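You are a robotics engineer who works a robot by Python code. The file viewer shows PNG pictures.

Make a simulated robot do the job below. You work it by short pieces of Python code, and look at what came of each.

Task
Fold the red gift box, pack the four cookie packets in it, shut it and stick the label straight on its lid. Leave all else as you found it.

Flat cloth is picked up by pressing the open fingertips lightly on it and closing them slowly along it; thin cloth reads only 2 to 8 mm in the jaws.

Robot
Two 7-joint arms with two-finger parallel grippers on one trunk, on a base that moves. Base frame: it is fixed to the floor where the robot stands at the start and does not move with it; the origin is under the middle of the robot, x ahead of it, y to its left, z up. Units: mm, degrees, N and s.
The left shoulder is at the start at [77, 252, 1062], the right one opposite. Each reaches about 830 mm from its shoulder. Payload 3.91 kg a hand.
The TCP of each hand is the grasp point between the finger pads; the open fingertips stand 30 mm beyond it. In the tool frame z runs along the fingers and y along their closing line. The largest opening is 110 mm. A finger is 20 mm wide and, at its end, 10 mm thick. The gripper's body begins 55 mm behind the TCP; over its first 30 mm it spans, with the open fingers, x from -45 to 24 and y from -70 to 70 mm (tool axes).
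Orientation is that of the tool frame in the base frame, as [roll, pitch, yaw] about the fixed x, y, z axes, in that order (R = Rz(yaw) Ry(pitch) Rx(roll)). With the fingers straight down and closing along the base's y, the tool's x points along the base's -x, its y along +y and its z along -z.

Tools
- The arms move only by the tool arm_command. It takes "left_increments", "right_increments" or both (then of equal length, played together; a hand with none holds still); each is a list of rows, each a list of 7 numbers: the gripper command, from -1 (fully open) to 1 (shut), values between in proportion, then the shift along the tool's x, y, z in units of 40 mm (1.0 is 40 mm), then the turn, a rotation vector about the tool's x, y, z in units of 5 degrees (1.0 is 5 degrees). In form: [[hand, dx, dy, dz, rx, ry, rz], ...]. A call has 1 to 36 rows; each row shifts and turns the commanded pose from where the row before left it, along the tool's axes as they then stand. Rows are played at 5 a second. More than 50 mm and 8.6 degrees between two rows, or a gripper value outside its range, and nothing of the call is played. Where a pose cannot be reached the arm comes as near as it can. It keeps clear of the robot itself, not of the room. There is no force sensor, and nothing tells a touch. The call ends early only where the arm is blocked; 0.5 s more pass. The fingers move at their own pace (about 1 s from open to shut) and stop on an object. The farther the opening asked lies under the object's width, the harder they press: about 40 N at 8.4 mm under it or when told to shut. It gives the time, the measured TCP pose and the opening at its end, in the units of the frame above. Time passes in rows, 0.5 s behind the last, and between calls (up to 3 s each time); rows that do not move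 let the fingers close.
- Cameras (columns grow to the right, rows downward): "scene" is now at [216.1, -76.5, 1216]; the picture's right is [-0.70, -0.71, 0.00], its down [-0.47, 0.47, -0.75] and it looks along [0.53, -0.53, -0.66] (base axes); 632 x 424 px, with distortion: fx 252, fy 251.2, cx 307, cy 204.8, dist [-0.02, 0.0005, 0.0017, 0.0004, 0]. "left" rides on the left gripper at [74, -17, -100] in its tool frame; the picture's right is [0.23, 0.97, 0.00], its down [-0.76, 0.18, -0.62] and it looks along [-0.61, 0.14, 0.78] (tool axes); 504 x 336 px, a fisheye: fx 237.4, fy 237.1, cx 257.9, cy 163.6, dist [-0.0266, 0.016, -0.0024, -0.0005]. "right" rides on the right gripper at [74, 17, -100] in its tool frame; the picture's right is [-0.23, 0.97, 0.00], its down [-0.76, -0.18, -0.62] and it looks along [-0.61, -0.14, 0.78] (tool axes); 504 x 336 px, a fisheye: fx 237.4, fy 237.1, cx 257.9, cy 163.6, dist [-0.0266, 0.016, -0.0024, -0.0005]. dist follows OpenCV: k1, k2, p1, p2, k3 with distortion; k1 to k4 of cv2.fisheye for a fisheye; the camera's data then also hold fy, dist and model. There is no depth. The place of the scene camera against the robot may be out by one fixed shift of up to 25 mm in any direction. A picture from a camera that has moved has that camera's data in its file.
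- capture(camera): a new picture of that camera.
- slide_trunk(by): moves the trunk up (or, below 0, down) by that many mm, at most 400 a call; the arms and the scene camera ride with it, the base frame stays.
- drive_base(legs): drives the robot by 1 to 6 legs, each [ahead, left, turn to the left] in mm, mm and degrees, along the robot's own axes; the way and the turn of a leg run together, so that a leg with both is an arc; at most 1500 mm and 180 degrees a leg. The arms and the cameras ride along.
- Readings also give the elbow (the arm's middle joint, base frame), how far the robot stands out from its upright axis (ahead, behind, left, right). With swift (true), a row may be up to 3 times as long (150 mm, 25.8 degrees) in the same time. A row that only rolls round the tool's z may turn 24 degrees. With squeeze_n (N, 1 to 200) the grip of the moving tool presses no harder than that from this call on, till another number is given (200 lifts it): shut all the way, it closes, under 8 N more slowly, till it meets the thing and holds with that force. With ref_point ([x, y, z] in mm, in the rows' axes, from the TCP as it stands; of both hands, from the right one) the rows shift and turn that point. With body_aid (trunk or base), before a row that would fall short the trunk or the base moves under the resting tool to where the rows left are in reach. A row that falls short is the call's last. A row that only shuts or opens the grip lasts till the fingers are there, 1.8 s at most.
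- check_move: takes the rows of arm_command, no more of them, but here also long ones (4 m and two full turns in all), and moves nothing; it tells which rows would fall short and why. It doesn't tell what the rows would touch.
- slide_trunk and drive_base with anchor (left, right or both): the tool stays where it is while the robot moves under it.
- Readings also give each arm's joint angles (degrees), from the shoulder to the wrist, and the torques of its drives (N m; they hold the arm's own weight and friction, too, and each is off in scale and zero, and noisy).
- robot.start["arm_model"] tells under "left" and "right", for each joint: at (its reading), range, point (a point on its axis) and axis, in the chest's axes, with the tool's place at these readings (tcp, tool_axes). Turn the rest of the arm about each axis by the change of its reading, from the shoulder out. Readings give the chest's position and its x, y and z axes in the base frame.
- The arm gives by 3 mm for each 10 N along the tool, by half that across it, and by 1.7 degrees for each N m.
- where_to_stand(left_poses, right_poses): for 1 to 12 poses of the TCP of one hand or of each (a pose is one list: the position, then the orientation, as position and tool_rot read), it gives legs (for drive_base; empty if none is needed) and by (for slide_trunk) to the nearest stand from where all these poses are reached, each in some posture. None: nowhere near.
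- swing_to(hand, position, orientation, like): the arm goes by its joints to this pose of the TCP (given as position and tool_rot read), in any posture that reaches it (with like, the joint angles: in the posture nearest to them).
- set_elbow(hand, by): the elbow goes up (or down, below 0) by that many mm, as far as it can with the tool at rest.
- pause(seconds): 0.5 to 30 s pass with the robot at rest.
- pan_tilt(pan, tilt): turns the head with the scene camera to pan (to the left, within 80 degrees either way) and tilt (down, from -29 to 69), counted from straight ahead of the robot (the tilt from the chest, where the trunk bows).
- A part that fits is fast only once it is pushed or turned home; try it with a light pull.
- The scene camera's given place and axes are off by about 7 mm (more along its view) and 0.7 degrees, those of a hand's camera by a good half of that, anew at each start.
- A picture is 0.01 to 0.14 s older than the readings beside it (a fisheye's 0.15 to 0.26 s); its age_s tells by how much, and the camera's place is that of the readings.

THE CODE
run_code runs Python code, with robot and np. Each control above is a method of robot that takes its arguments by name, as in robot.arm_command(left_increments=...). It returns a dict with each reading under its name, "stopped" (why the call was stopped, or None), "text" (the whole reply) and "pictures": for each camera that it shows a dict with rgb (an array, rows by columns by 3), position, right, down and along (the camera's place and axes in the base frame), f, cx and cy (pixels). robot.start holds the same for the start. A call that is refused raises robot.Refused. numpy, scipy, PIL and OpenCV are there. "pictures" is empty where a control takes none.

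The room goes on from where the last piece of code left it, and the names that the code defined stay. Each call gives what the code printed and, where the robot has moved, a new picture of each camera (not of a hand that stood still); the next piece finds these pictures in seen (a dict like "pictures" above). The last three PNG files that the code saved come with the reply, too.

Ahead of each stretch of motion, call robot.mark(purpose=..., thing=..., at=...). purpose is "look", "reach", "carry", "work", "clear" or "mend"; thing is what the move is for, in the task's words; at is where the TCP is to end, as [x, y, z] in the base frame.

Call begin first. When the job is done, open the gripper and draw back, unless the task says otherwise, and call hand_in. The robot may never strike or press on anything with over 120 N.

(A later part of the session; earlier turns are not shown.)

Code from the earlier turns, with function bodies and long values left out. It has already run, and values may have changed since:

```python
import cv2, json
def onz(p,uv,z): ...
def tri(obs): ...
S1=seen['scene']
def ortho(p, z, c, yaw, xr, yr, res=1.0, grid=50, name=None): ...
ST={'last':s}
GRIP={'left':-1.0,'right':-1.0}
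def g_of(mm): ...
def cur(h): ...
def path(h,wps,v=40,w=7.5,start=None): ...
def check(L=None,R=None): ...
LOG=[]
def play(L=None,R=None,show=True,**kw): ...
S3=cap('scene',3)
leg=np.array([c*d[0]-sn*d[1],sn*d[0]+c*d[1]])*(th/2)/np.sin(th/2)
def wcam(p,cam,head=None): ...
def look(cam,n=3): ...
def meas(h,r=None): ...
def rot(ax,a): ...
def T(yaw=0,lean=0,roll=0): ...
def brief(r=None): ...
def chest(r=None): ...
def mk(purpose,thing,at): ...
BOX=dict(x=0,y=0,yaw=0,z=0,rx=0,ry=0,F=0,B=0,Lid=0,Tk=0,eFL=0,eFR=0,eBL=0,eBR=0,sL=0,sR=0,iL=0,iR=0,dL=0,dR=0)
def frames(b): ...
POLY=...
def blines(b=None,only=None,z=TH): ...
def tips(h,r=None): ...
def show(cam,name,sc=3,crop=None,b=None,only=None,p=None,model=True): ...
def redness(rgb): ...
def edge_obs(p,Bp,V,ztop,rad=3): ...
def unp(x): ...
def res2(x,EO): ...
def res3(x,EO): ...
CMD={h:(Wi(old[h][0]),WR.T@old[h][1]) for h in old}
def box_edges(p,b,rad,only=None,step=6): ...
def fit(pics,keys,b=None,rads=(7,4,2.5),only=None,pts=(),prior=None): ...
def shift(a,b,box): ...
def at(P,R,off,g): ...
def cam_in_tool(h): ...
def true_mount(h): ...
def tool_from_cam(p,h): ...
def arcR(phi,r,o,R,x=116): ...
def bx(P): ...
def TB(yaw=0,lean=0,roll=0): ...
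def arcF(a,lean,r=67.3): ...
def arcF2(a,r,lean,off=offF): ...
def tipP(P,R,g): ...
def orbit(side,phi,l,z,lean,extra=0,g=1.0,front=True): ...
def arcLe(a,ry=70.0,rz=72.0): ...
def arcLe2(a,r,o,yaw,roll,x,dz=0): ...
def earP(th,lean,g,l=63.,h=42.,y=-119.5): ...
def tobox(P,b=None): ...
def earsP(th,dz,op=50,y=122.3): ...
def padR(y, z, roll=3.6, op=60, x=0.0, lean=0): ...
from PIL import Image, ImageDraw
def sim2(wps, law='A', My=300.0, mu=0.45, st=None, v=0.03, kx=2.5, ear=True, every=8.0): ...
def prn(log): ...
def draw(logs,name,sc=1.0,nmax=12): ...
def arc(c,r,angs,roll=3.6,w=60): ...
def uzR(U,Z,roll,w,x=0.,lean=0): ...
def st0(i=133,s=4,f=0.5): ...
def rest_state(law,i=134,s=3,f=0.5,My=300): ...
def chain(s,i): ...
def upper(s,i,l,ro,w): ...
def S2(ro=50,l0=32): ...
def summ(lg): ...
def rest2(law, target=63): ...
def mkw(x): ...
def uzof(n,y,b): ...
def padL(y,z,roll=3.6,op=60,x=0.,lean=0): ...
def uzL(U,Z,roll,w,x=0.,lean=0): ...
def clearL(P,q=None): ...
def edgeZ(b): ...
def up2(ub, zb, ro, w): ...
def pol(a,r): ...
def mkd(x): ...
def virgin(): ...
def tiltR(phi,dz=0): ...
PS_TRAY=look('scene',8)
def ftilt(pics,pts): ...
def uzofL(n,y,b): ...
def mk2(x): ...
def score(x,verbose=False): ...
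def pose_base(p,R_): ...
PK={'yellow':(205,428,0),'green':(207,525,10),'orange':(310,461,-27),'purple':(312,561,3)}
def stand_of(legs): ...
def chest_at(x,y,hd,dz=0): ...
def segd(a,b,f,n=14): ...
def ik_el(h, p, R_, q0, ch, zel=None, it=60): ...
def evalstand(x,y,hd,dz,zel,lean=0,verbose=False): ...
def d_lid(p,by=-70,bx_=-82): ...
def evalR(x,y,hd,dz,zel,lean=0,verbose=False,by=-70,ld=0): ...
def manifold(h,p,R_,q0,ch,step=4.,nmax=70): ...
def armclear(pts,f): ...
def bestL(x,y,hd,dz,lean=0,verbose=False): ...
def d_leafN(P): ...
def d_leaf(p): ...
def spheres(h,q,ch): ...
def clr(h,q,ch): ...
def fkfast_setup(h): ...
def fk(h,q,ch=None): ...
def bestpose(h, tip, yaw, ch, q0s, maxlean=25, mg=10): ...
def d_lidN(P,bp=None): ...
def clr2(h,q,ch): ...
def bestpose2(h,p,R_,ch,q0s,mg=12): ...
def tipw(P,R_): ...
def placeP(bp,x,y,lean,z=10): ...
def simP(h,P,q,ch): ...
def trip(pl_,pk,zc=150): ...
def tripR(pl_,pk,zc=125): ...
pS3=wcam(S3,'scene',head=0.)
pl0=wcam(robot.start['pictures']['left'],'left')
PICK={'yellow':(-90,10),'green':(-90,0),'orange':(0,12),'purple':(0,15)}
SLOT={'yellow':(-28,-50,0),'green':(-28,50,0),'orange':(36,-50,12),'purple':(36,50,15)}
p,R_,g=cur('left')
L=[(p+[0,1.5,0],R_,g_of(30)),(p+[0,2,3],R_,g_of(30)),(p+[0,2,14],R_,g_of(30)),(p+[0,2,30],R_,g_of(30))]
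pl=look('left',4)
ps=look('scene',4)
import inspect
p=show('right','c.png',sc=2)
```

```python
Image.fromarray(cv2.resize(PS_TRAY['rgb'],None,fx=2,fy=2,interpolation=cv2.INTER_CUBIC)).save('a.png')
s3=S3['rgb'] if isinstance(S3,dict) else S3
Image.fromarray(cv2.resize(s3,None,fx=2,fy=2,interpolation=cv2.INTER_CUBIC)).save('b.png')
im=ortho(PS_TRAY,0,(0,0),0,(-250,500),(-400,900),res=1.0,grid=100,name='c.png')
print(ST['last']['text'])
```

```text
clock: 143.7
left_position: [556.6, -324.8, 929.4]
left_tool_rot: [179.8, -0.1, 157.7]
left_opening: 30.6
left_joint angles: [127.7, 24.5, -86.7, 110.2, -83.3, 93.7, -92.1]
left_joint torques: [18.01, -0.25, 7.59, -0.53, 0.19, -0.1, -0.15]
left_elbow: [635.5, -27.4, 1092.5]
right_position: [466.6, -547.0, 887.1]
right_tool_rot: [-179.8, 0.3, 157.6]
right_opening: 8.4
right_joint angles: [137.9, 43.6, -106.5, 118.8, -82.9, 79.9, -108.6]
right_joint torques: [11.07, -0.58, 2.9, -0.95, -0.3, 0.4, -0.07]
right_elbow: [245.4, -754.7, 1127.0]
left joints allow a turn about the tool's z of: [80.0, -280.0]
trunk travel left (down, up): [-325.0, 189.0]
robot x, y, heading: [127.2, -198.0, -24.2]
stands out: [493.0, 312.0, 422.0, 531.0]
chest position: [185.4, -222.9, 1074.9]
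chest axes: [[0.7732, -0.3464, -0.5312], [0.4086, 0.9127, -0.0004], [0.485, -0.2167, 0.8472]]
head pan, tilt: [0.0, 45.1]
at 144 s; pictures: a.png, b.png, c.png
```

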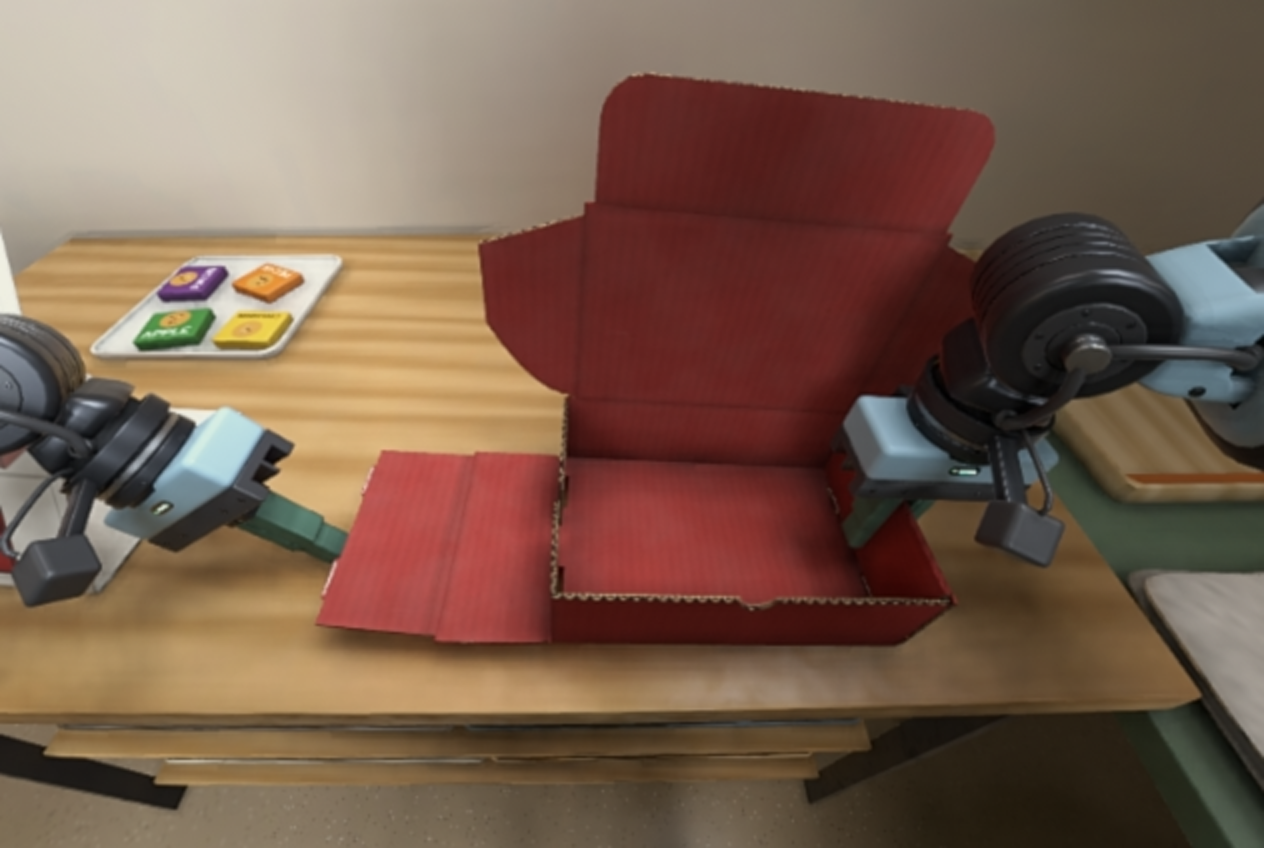

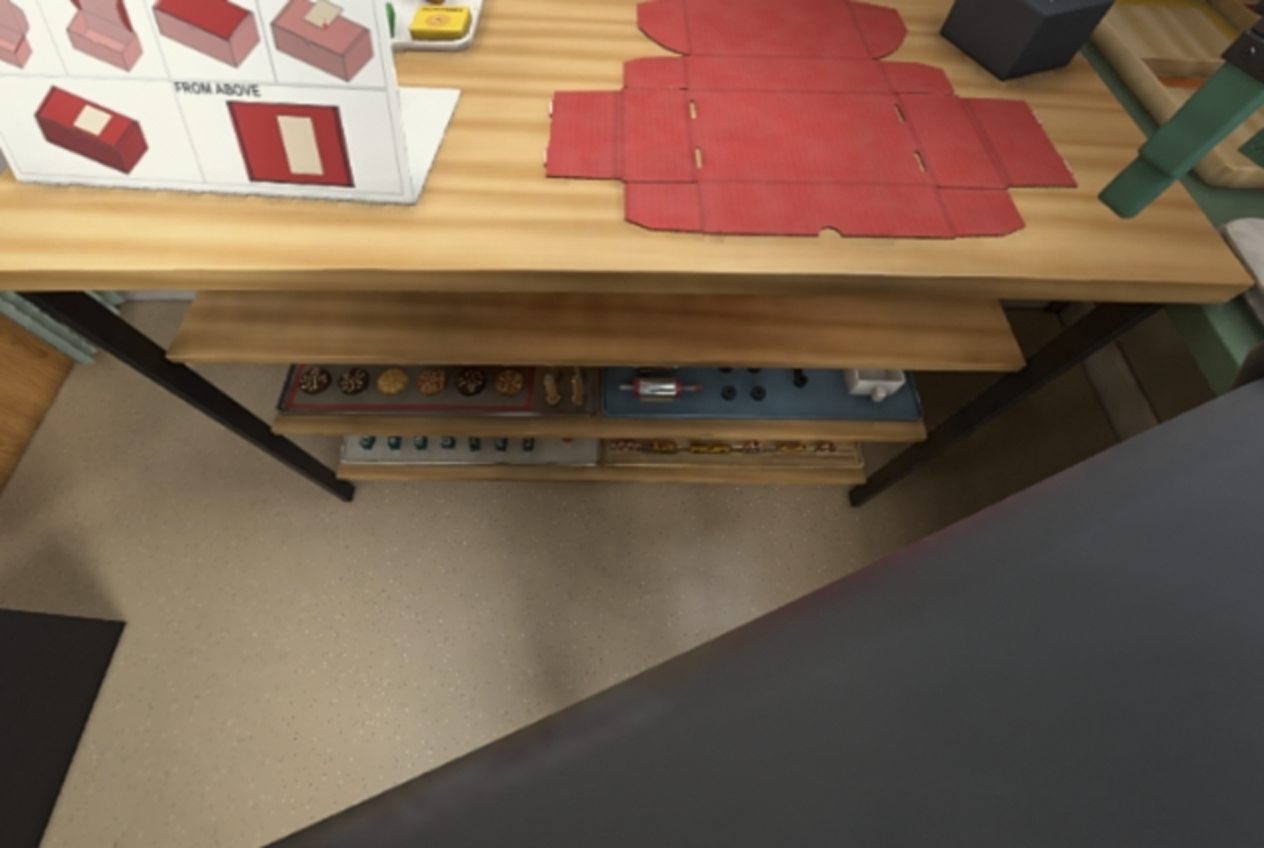

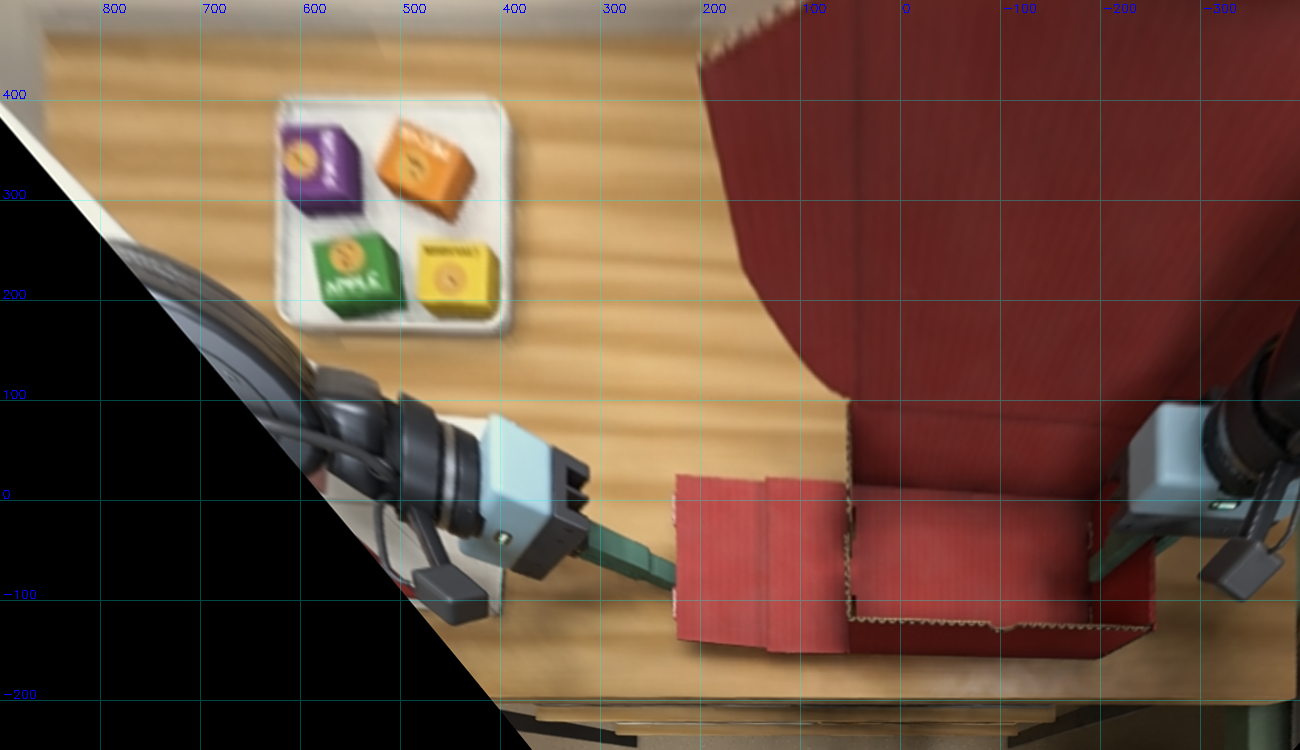

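```python
ss=lambda t:t*t*(3-2*t)
def slideP(b0,b1,rel,Rrel,g,n,z=None):
    out=[]
    for i in range(1,n+1):
        t=ss(i/n)*0.6+0.4*i/n; x,y,yw=np.array(b0)+(np.array(b1)-np.array(b0))*t; Rz=rot('z',yw)
        out.append((Rz@rel+[x,y,0],Rz@Rrel,g))
    return out
B0=(-81.0,-67.0,0.); B1=(130.,90.,-25.)
relR=np.array([0,-119.5,45.8])
pR0=(np.array([-81.0,-186.5,45.8]),T(0),1.0)
gL=GRIP['left']
PL=path('left',[([-82,53,135],T(0),gL,{'n':2}),([-130,130,165],T(0),gL,{'n':3}),([-222,346,170],T(0),gL,{'n':7})])
PR=path('right',[(pR0[0],pR0[1],1.0,{'n':2})])+slideP(B0,B1,relR,T(0),1.0,10)
print(len(PL),len(PR)); print(check(PL,PR)['text'])
ch=chest(); qR=np.array(ST['last']['right_joint angles']); qL=np.array(ST['last']['left_joint angles'])
for i,(a,b) in enumerate(zip(PL,PR)):
    k=max(0,i-1); t=ss(k/10)*0.6+0.04*k; BP=tuple(np.array(B0)+(np.array(B1)-np.array(B0))*t)
    (qR,eR,cR,elR),=simP('right',[b],qR,ch); (qL,eL,cL,elL),=simP('left',[a],qL,ch)
    print(i,np.round(BP),'R',np.round(qR),round(eR,1),np.round(cR),np.round(elR),'| L',np.round(qL),round(eL,1),np.round(cL),np.round(elL))
```

```text
12 12
every row is in reach
0 [-81. -67.   0.] R [ 138.   44. -107.  119.  -83.   80. -109.] 0.0 [498.  27.  28.] [-208. -463.  285.] | L [130.  24. -85. 109. -81.  95. -92.] 0.0 [72. 27. 28.] [-123.  357.  268.]
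1 [-81. -67.   0.] R [ 138.   44. -106.  119.  -83.   80. -109.] 0.0 [497.  26.  27.] [-208. -463.  286.] | L [132.  24. -83. 108. -78.  97. -93.] 0.0 [79. 31. 28.] [-125.  355.  280.]
2 [-69. -58.  -1.] R [ 137.   42. -106.  116.  -82.   80. -108.] 0.0 [488.  26.  27.] [-200. -454.  287.] | L [133.  28. -82. 114. -76.  98. -91.] 0.0 [86. 66. 58.] [-135.  381.  284.]
3 [-51. -45.  -4.] R [ 137.   38. -106.  113.  -82.   80. -106.] 0.0 [473.  26.  27.] [-189. -439.  287.] | L [134.  33. -80. 118. -74.  99. -91.] 0.0 [ 99. 108.  97.] [-147.  406.  288.]
4 [-28. -28.  -6.] R [ 136.   35. -106.  108.  -81.   79. -104.] 0.0 [454.  26.  27.] [-176. -419.  287.] | L [135.  38. -79. 123. -71. 100. -91.] 0.0 [116. 154. 141.] [-161.  430.  291.]
5 [-3. -9. -9.] R [ 136.   30. -105.  102.  -80.   80. -103.] 0.0 [432.  26.  27.] [-163. -396.  286.] | L [135.  44. -78. 127. -69. 101. -92.] 0.0 [135. 200. 187.] [-181.  460.  288.]
6 [ 24.  12. -12.] R [ 135.   25. -105.   96.  -79.   80. -101.] 0.0 [410.  26.  27.] [-151. -371.  285.] | L [135.  50. -77. 131. -68. 102. -94.] 0.0 [147. 248. 235.] [-205.  488.  284.]
7 [ 52.  32. -16.] R [ 134.   20. -104.   88.  -78.   80. -100.] 0.0 [388.  26.  27.] [-140. -343.  282.] | L [136.  57. -76. 135. -66. 102. -97.] 0.0 [158. 295. 282.] [-233.  515.  280.]
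8 [ 77.  51. -19.] R [ 133.   15. -104.   81.  -78.   81. -100.] 0.0 [368.  26.  27.] [-132. -315.  278.] | L [ 137.   64.  -75.  137.  -65.  103. -101.] 0.0 [150. 342. 327.] [-266.  539.  274.]
9 [100.  68. -21.] R [ 132.   11. -104.   73.  -77.   82. -100.] 0.0 [351.  26.  27.] [-127. -289.  274.] | L [ 137.   71.  -75.  139.  -64.  105. -106.] 0.0 [148. 384. 368.] [-302.  559.  267.]
10 [118.  81. -24.] R [ 131.    7. -104.   66.  -76.   82. -100.] 0.0 [338.  26.  27.] [-124. -266.  270.] | L [ 138.   78.  -74.  140.  -63.  107. -112.] 0.0 [146. 423. 406.] [-341.  575.  257.]
11 [130.  90. -25.] R [ 131.    4. -104.   61.  -76.   83. -101.] 0.0 [327.  26.  27.] [-123. -249.  267.] | L [ 139.   86.  -74.  141.  -63.  109. -118.] 0.0 [147. 457. 439.] [-380.  586.  247.]
at 144 s; pictures: scene
```

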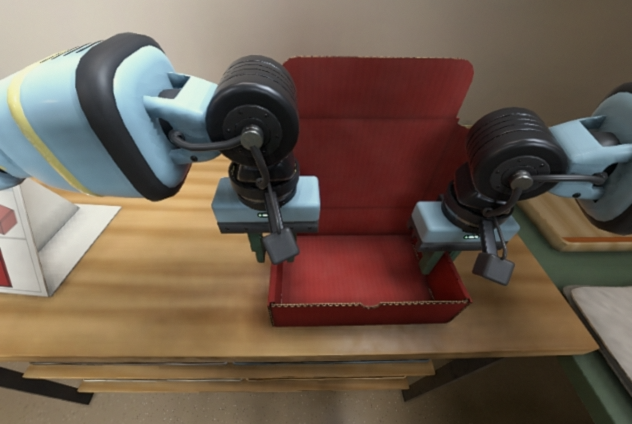

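```python
import linecache
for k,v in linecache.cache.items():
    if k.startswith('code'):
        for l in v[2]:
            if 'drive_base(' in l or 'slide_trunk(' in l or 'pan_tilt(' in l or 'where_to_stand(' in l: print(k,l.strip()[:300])
r=robot.where_to_stand(right_poses=[pose_base(tipw([312,561,10],T(3,15)),T(3,15)),pose_base(*placeP(B1,-28,-50,0))])
print(r['text'])
```

```text
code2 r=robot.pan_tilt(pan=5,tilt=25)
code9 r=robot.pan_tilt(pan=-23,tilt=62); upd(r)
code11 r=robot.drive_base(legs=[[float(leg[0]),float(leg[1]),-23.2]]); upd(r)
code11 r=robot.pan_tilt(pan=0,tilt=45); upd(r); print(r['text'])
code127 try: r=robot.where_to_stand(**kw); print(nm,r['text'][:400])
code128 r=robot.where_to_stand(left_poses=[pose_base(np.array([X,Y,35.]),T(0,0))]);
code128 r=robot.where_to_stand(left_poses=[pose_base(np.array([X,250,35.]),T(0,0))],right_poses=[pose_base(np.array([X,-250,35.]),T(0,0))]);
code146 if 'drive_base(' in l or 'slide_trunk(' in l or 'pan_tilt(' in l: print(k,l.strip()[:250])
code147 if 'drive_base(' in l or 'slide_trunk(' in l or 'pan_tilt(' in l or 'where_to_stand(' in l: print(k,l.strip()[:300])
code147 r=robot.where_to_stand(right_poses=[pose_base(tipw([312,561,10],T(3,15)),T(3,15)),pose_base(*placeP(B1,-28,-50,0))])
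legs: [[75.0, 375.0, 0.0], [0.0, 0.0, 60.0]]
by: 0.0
at 144 s; pictures: scene
```

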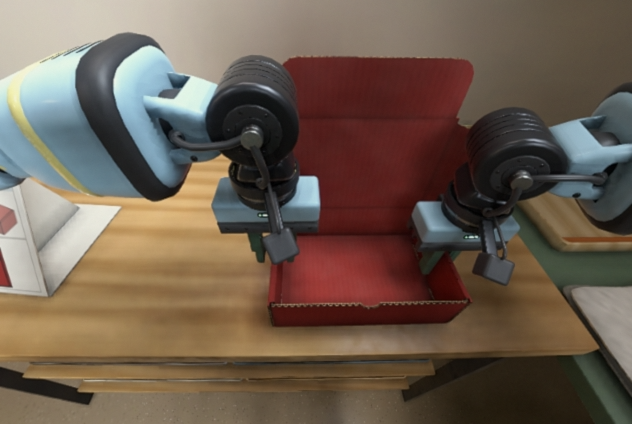

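```python
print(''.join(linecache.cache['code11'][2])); print(leg)
print(stand_of([[75,375,0],[0,0,60]]))
```

```text
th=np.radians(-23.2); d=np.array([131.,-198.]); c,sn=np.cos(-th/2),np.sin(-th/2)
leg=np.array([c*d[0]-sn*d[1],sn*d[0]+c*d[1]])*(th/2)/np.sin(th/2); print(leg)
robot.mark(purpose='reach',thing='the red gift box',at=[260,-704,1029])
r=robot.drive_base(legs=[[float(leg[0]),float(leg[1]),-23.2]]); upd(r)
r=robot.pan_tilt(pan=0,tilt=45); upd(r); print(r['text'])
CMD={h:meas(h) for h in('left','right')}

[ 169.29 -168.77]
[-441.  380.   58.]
at 144 s; pictures: none, as the robot has not moved
```

```python
PL=path('left',[([-82,53,135],T(0),gL,{'n':2}),([-122,125,165],T(0),gL,{'n':3}),([-185,295,170],T(0),gL,{'n':5}),([-198,330,170],T(0),gL,{'n':2})])
print(check(PL,PR)['text'])
mk('carry','the red gift box',PR[-1][0])
r=play(PL,PR)
BOX.update(x=130,y=90,yaw=-25)
p=show('scene','a.png',sc=2); pr=show('right','b.png',sc=2)
```

```text
every row is in reach
["left joints allow a turn about the tool's z of: [50.0, -290.0]", "right joints allow a turn about the tool's z of: [290.0, -70.0]"]
left pos [-196.4  330.2  169.7] open 30.6 err [ 1.6  0.2 -0.3] [0.2 0.1 0.1] J [133.7, 80.1, -70.5, 137.7, -65.0, 108.8, -116.1] elb [-348.  576.  249.] tq [8.46, -2.32, 5.28, -2.05, 0.12, -0.09, -0.12]
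right pos [ 81.  -16.7  44.9] open 8.4 err [ 1.5  1.6 -0.9] [-0.1 -0.2 -0.2] J [130.8, 3.2, -103.2, 60.8, -76.5, 83.3, -100.7] elb [-120. -248.  267.] tq [19.98, 0.71, 5.69, -2.14, -0.14, -0.45, -0.12]
at 146 s; pictures: scene, right, left, a.png, b.png
```

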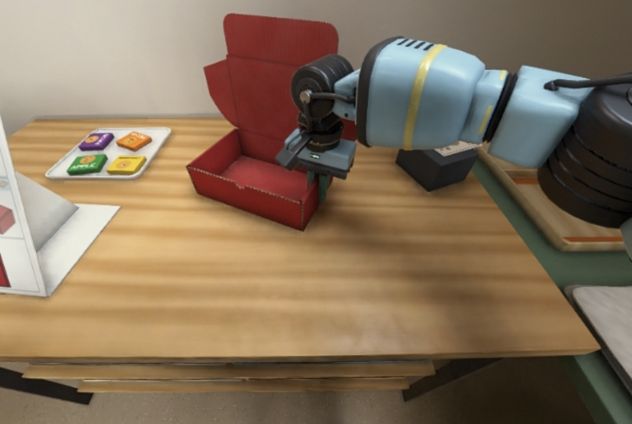

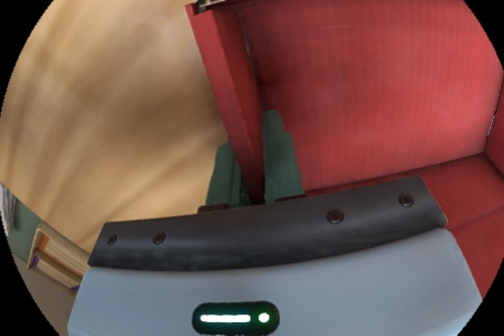

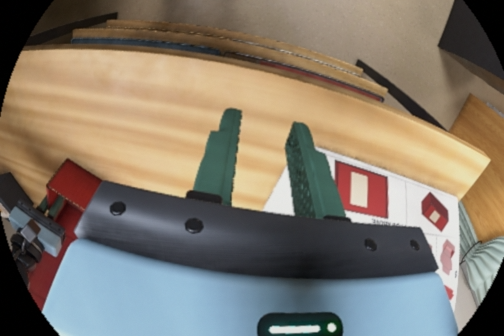

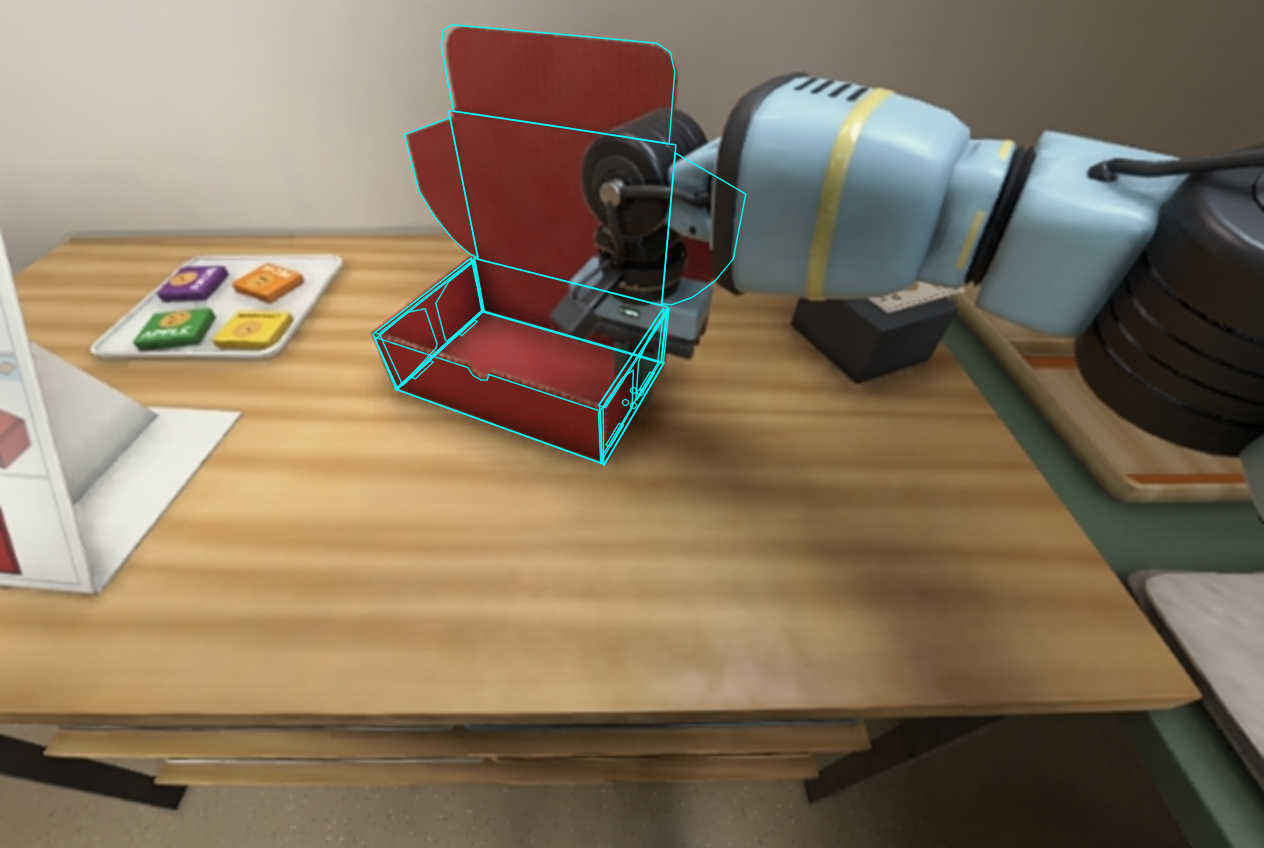

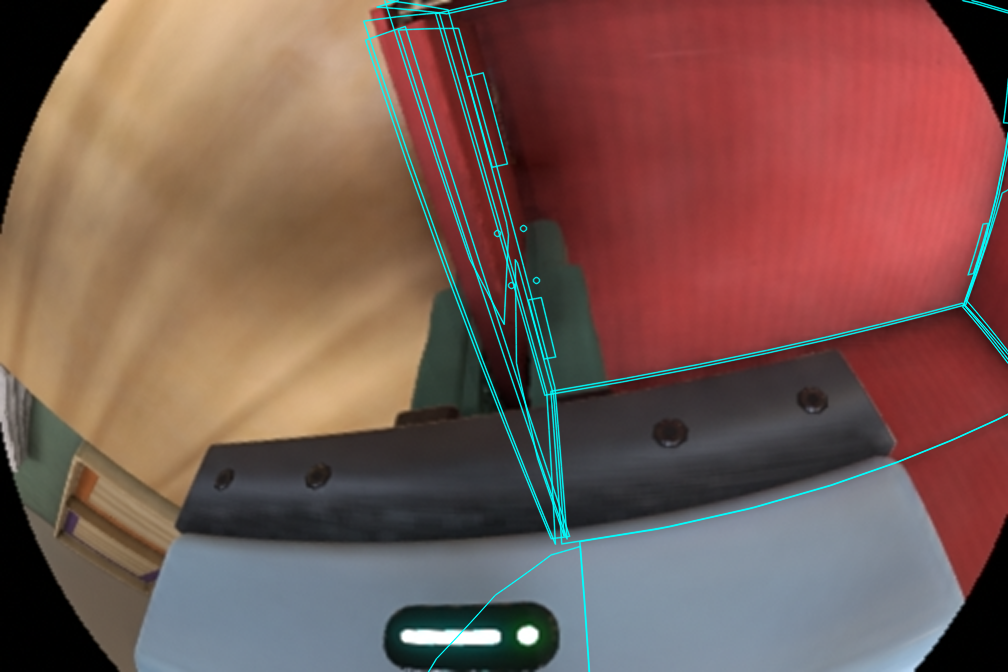

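```python
mk('clear','the red gift box',CMD['right'][0]+[0,0,90])
r=play(None,path('right',[(None,None,g_of(32),{'n':1})]),squeeze_n=200)
pr=show('right','b.png',sc=2,model=False)
```

```text
["right joints allow a turn about the tool's z of: [290.0, -70.0]"]
left pos [-195.7  329.9  169.7] open 30.6 err [ 2.3 -0.1 -0.3] [0.2 0.1 0.1] J [133.8, 79.9, -70.5, 137.6, -65.0, 108.8, -116.0] elb [-348.  578.  248.] tq [8.21, -1.97, 5.03, -1.9, 0.11, -0.22, -0.16]
right pos [ 80.1 -17.8  45.6] open 31.7 err [ 0.6  0.5 -0.2] [ 0.  -0.2 -0.2] J [130.8, 3.5, -103.2, 61.2, -76.6, 83.1, -100.6] elb [-124. -247.  262.] tq [21.69, 1.11, 6.8, -1.94, 0.0, 0.04, -0.05]
at 148 s; pictures: scene, right, b.png
```

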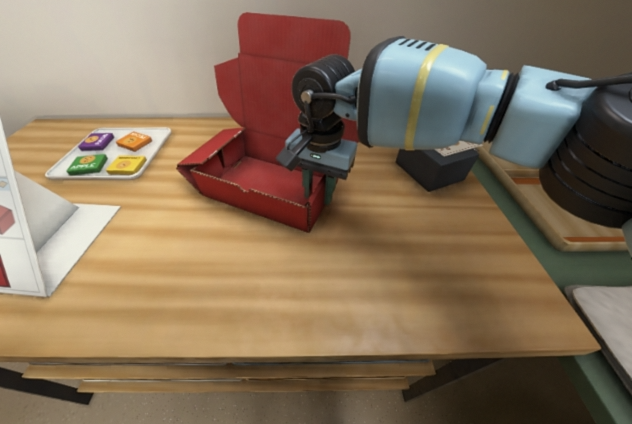

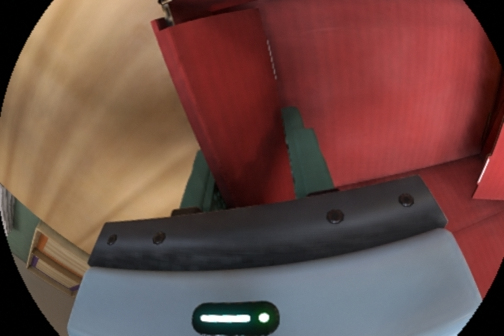

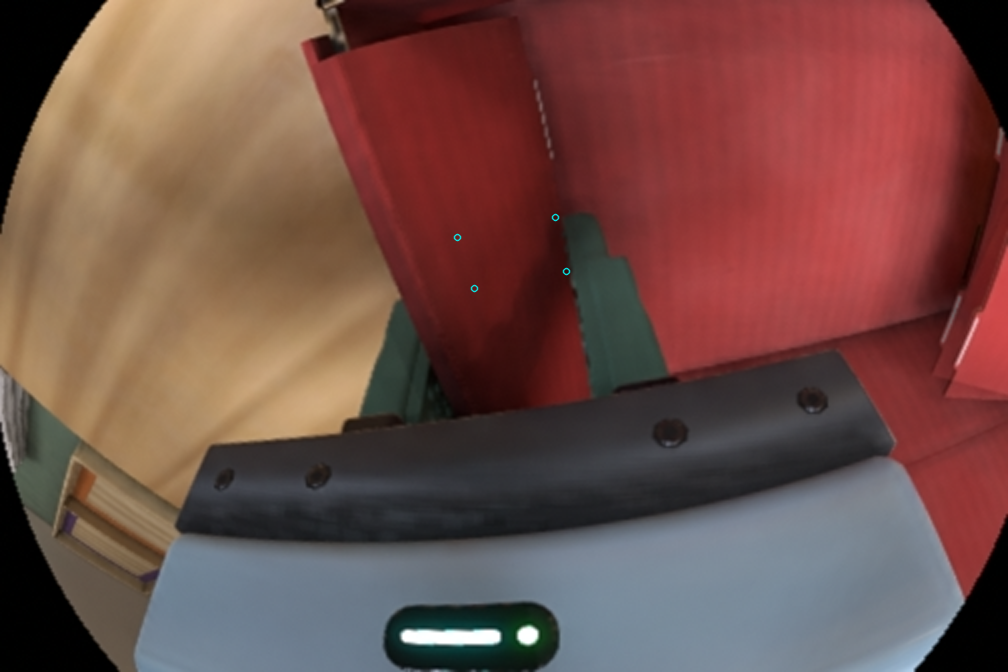

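```python
ps=look('scene',6); show('scene','a.png',sc=5,crop=(160,90,380,245),p=ps,model=False)
pr=look('right',6); show('right','b.png',sc=3,p=pr,model=False)
pl=look('left',6); show('left','c.png',sc=6,crop=(0,120,160,320),p=pl,model=False)
POP=dict(ps=ps,pr=pr,pl=pl)
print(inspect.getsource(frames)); print(POLY)
```

```text
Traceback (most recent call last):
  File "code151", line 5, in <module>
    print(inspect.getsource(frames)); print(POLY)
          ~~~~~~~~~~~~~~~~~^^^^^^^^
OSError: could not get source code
at 148 s; pictures: a.png, b.png, c.png
```

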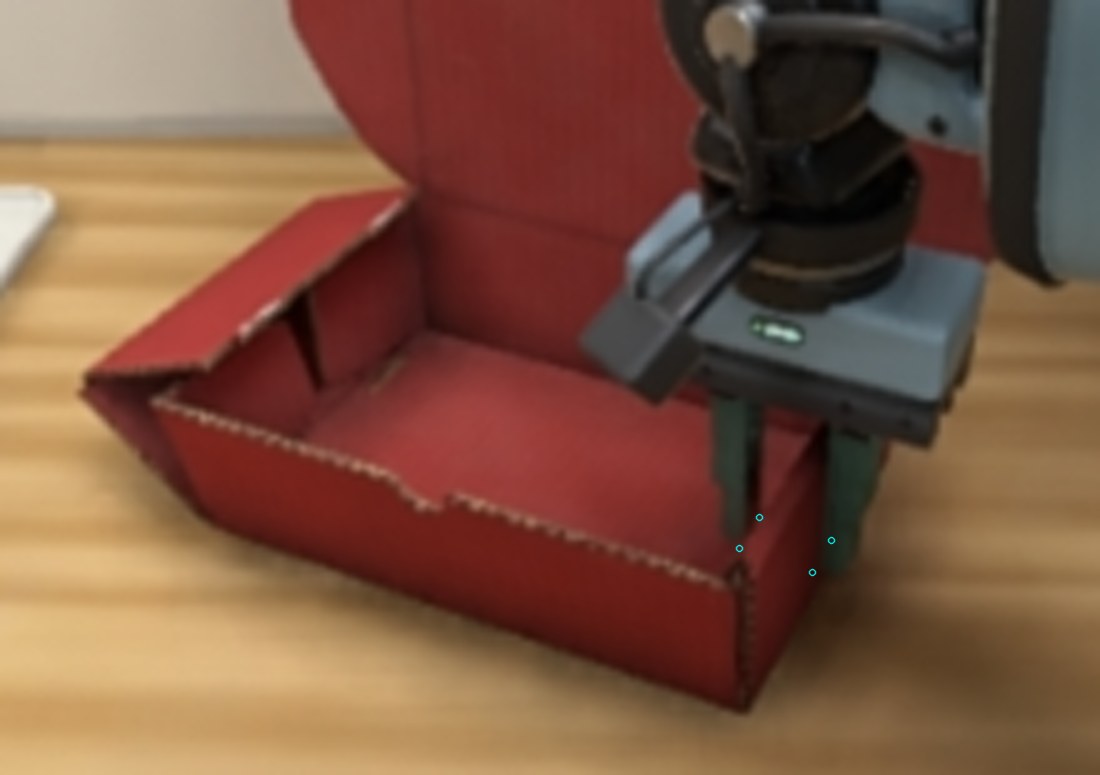

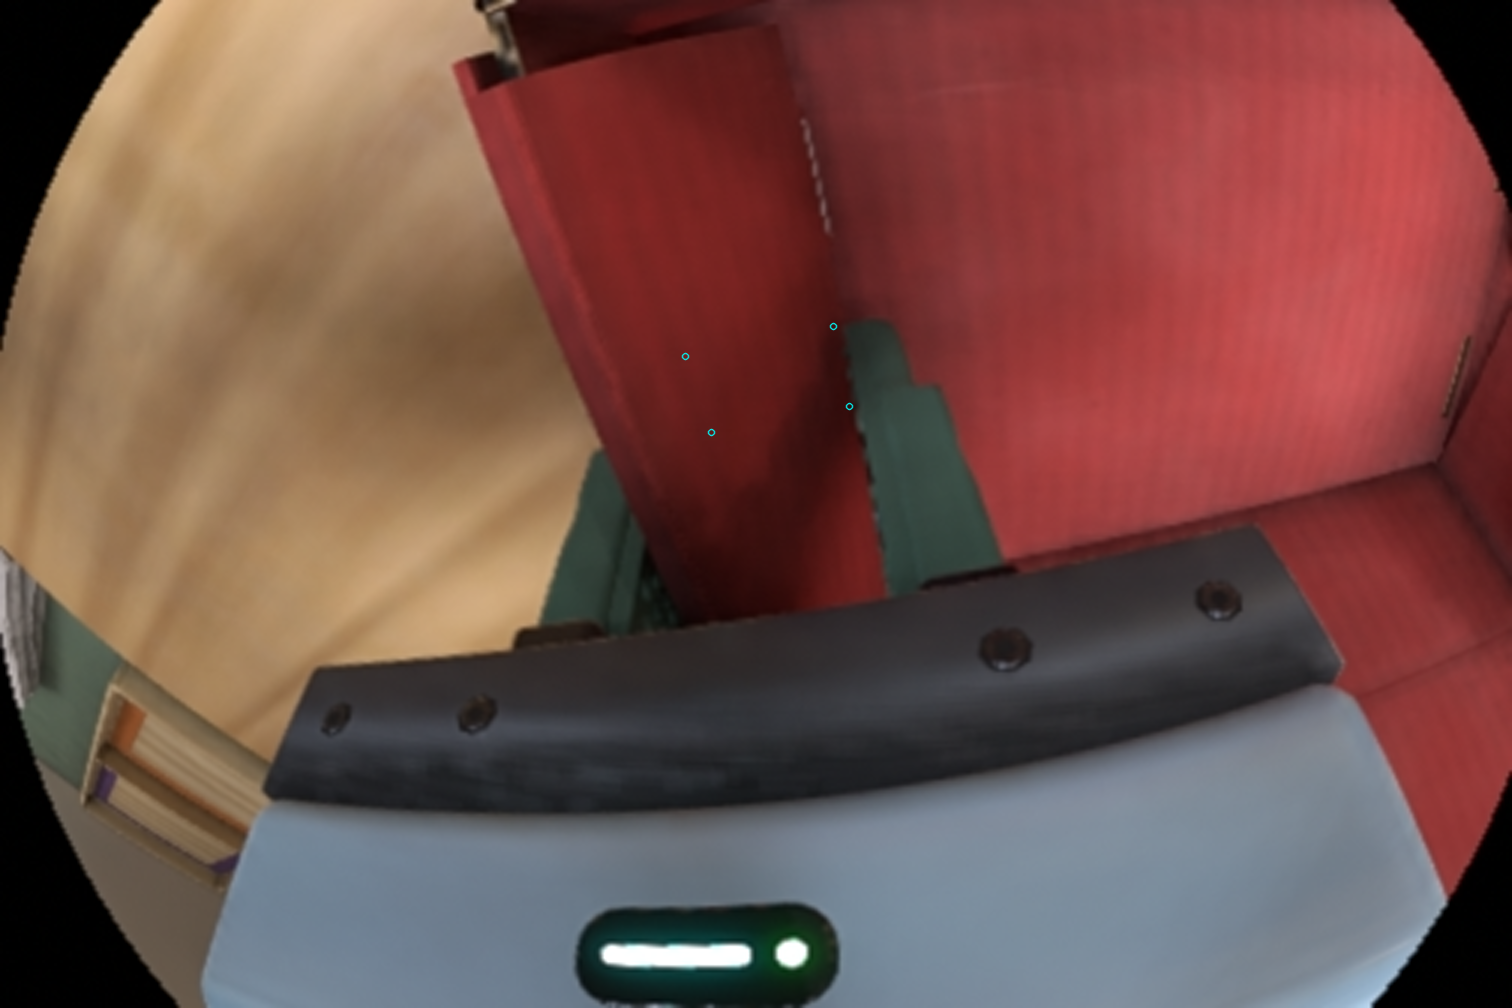

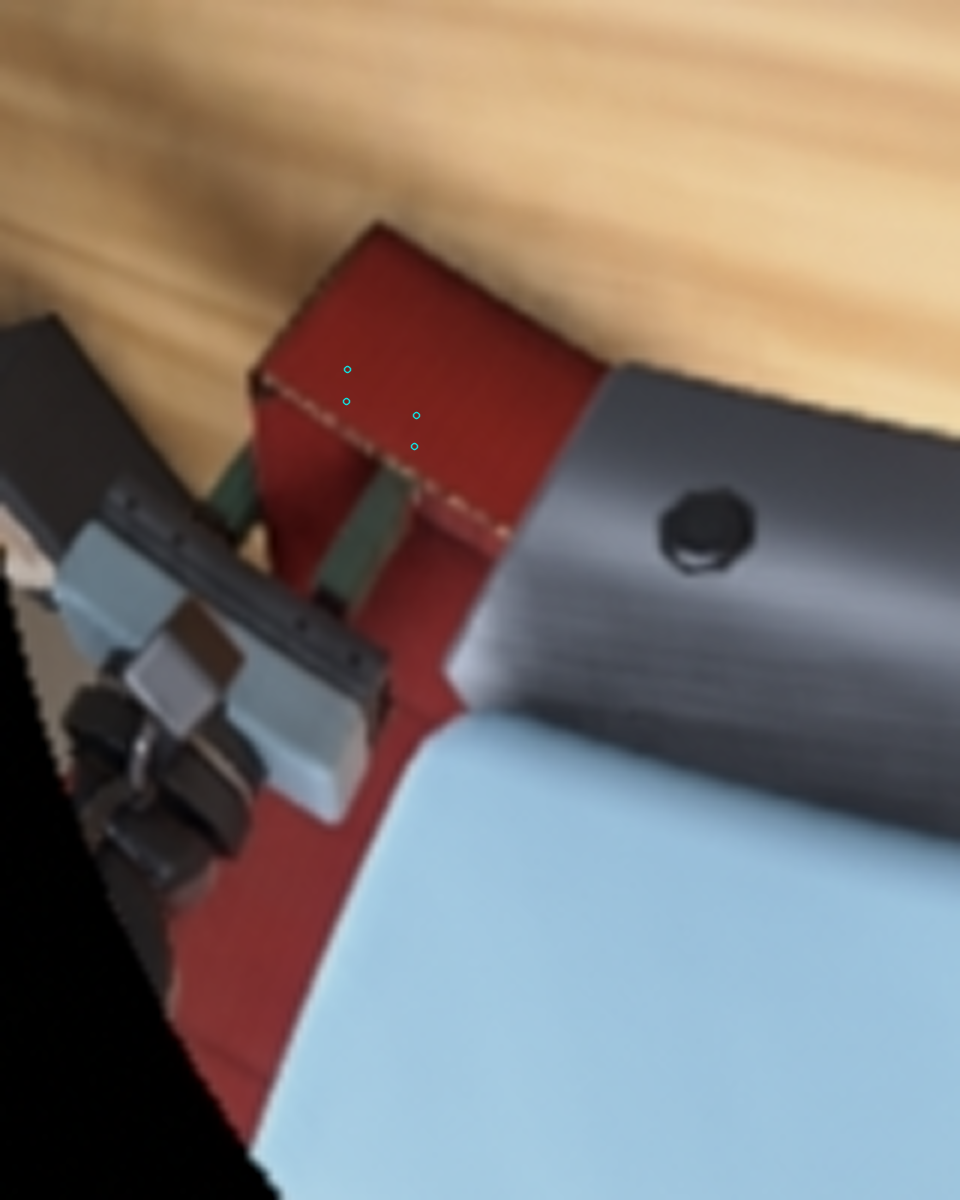

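```python
ks=sorted([int(k[4:]) for k in linecache.cache if k.startswith('code')])
for i,r in enumerate(LOG):
    if i>=36: print(i,r['clock'],'L',np.round(meas('left',r)[0],1),r['left_opening'],'R',np.round(meas('right',r)[0],1),r['right_opening'],list(r['pictures']))
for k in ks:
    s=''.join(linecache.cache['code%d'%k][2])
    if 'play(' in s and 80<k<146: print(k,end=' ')
```

```text
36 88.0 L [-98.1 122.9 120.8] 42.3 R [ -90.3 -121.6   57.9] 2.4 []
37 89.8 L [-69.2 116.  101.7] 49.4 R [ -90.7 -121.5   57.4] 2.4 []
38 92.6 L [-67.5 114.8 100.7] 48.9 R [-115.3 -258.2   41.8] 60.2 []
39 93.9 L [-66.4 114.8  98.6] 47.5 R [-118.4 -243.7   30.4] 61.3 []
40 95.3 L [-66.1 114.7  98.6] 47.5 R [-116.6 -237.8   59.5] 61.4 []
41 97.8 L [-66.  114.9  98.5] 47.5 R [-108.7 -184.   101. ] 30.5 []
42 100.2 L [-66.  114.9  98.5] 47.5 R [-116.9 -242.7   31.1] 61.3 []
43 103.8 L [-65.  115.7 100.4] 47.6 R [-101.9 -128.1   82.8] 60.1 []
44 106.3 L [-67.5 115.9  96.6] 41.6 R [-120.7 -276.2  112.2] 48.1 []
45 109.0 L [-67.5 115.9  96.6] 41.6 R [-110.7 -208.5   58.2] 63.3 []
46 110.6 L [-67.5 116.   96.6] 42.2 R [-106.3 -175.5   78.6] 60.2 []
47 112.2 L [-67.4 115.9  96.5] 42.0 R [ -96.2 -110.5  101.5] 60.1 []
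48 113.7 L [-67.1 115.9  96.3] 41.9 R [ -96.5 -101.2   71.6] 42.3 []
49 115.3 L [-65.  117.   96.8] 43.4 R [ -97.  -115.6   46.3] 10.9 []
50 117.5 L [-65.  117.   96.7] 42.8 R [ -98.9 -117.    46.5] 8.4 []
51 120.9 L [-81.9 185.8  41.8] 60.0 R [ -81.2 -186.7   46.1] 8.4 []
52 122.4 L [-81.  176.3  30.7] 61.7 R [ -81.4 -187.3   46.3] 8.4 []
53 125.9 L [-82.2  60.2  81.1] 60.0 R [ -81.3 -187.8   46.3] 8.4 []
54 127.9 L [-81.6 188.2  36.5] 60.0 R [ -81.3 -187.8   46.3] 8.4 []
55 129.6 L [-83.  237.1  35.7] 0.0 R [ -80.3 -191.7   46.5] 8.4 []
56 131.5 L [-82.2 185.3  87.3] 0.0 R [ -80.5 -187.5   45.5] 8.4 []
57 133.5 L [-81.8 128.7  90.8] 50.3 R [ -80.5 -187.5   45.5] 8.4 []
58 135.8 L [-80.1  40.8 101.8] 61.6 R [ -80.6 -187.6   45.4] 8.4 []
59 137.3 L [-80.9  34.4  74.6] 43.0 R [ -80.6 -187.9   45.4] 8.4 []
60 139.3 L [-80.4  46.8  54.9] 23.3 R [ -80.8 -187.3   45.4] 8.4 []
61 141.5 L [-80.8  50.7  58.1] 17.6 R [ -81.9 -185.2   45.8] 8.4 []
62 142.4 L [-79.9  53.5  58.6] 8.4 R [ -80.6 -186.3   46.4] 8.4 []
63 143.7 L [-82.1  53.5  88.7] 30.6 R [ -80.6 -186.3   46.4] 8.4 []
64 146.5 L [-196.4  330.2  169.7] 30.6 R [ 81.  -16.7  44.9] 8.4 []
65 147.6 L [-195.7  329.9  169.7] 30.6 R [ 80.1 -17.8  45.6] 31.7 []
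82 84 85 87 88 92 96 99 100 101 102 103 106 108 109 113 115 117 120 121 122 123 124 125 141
at 148 s; pictures: none, as the robot has not moved
```

```python
import re
def src(name):
    out=None
    for i in sorted([int(k[4:]) for k in linecache.cache if k.startswith('code')]):
        L_=linecache.cache['code%d'%i][2]
        for j,l in enumerate(L_):
            if l.startswith('def %s('%name):
                e=j+1
                while e<len(L_) and (L_[e].startswith(' ') or not L_[e].strip()): e+=1
                out='# code%d\n'%i+''.join(L_[j:e])
    return out
for n in ['frames','uzL','uzR','up2','pol','padR','padL','virgin','sim2','clearL','box_edges']: print(src(n))
```

```text
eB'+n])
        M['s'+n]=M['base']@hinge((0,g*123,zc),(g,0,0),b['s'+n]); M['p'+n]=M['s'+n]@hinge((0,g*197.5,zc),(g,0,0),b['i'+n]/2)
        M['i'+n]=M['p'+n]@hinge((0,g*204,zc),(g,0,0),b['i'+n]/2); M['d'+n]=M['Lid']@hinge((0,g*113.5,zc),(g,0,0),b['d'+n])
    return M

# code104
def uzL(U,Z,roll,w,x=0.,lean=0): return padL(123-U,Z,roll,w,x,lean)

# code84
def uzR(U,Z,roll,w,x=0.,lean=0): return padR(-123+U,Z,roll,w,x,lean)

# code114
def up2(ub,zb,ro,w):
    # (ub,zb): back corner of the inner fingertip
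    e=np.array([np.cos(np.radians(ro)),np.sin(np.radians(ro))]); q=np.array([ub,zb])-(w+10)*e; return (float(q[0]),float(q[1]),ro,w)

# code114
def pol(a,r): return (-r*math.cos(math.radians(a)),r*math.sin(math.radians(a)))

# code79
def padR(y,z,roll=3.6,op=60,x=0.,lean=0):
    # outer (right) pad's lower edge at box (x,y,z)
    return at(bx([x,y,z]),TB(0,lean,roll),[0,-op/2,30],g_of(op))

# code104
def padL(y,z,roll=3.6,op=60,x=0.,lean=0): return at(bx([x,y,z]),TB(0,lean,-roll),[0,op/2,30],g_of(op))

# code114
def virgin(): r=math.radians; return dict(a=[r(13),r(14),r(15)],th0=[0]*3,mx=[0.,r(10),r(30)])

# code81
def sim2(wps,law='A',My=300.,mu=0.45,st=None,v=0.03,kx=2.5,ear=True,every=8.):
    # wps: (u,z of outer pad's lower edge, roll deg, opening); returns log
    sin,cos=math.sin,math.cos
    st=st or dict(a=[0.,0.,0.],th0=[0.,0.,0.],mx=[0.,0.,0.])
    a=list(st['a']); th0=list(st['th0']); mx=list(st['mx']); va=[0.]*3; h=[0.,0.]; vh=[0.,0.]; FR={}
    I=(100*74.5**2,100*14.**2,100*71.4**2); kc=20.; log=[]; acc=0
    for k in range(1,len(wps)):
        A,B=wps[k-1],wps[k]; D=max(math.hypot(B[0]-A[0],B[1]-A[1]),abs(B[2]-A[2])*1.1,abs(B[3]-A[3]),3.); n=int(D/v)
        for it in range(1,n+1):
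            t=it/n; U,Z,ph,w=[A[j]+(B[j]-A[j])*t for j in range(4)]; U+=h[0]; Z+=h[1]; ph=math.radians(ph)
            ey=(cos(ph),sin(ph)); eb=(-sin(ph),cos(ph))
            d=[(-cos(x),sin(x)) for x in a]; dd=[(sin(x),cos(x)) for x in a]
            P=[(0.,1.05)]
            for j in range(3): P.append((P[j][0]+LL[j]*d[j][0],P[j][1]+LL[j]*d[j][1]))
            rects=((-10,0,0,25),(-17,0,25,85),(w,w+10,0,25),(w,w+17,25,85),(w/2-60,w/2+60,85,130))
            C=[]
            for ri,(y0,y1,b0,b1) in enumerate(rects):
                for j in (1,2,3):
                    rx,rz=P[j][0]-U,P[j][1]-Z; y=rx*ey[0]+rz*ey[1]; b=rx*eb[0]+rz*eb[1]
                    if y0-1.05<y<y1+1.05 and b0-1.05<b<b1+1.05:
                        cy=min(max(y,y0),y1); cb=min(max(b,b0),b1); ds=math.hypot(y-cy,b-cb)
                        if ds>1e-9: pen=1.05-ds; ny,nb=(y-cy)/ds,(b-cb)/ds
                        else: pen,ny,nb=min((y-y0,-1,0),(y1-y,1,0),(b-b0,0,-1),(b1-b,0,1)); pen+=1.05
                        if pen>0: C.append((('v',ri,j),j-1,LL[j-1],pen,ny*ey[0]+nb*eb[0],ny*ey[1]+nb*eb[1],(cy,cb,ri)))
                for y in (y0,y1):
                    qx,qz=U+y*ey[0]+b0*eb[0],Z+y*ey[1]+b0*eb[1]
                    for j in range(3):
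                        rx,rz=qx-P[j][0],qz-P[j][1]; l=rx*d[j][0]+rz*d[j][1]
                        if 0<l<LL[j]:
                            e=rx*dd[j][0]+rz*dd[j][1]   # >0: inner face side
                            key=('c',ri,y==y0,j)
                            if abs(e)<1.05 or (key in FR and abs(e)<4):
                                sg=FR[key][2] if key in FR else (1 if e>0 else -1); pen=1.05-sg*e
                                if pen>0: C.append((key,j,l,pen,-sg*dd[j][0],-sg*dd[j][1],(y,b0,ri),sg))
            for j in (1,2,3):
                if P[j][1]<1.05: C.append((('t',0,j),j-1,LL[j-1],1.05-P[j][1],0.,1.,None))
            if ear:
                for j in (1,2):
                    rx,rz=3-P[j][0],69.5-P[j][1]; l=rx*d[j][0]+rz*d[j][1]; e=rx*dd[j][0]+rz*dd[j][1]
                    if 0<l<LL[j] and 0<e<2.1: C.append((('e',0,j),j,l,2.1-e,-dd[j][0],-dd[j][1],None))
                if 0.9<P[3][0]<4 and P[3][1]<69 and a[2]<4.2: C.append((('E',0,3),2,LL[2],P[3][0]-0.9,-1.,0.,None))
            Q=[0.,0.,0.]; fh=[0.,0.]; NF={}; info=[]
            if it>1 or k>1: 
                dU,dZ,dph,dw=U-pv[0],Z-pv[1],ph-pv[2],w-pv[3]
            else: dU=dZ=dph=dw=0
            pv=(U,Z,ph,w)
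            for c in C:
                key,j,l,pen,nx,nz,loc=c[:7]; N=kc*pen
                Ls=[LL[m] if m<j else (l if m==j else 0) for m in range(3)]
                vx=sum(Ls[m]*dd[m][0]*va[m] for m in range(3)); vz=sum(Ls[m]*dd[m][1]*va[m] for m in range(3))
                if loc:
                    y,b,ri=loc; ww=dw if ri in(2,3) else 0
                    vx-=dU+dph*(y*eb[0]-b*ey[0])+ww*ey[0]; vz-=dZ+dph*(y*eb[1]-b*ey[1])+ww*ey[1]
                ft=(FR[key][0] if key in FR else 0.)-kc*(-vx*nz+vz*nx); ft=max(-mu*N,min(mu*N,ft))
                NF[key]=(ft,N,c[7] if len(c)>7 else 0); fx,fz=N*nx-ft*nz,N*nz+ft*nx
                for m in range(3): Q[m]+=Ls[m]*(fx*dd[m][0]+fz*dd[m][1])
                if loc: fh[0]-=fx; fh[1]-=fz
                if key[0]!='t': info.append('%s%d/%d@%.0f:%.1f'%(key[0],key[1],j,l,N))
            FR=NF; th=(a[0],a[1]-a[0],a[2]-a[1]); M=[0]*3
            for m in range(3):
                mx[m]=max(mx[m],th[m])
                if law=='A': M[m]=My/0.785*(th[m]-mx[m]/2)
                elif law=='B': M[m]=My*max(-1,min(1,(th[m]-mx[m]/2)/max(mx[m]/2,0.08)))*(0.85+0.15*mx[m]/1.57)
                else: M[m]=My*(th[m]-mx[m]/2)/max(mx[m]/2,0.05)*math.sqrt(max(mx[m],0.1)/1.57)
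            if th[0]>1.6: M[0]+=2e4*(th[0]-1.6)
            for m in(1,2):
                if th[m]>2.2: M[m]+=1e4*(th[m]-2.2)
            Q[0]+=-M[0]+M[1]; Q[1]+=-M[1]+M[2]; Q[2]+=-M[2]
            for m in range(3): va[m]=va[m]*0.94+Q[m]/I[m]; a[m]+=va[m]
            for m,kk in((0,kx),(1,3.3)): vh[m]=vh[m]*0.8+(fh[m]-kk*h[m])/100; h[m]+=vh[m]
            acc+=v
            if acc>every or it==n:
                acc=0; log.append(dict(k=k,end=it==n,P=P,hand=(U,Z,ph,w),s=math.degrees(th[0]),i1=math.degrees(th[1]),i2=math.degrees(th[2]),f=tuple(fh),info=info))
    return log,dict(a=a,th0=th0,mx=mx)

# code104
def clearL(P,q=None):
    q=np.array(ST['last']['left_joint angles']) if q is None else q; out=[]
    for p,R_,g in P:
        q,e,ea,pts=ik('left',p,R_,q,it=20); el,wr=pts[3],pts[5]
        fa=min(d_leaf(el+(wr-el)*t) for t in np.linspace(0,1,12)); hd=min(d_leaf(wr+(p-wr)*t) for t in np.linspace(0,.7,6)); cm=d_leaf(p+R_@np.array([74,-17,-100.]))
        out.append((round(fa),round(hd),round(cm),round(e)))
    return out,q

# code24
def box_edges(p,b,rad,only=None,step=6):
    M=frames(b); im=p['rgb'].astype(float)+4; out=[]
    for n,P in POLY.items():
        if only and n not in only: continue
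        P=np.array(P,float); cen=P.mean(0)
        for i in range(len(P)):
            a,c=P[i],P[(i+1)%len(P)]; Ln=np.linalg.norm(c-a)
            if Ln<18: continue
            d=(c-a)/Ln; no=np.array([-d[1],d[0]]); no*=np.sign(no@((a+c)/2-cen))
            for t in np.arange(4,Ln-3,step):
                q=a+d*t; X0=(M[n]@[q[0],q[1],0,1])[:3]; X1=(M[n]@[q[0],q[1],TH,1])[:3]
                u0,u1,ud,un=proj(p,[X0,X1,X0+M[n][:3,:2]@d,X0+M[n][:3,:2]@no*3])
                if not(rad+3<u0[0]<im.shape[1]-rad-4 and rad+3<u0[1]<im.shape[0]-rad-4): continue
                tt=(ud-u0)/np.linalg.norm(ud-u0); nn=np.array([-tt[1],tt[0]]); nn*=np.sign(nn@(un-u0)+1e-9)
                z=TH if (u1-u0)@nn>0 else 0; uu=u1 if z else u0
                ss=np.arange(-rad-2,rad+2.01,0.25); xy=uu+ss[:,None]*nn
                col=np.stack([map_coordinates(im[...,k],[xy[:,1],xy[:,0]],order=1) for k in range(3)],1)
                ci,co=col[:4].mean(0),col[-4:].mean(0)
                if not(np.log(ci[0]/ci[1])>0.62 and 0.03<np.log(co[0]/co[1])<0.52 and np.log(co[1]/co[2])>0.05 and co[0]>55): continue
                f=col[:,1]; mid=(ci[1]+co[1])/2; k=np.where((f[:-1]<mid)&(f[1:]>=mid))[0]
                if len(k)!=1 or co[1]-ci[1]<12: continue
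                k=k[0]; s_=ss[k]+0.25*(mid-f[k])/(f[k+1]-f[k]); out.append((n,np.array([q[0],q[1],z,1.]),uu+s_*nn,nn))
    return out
at 148 s; pictures: none, as the robot has not moved
```

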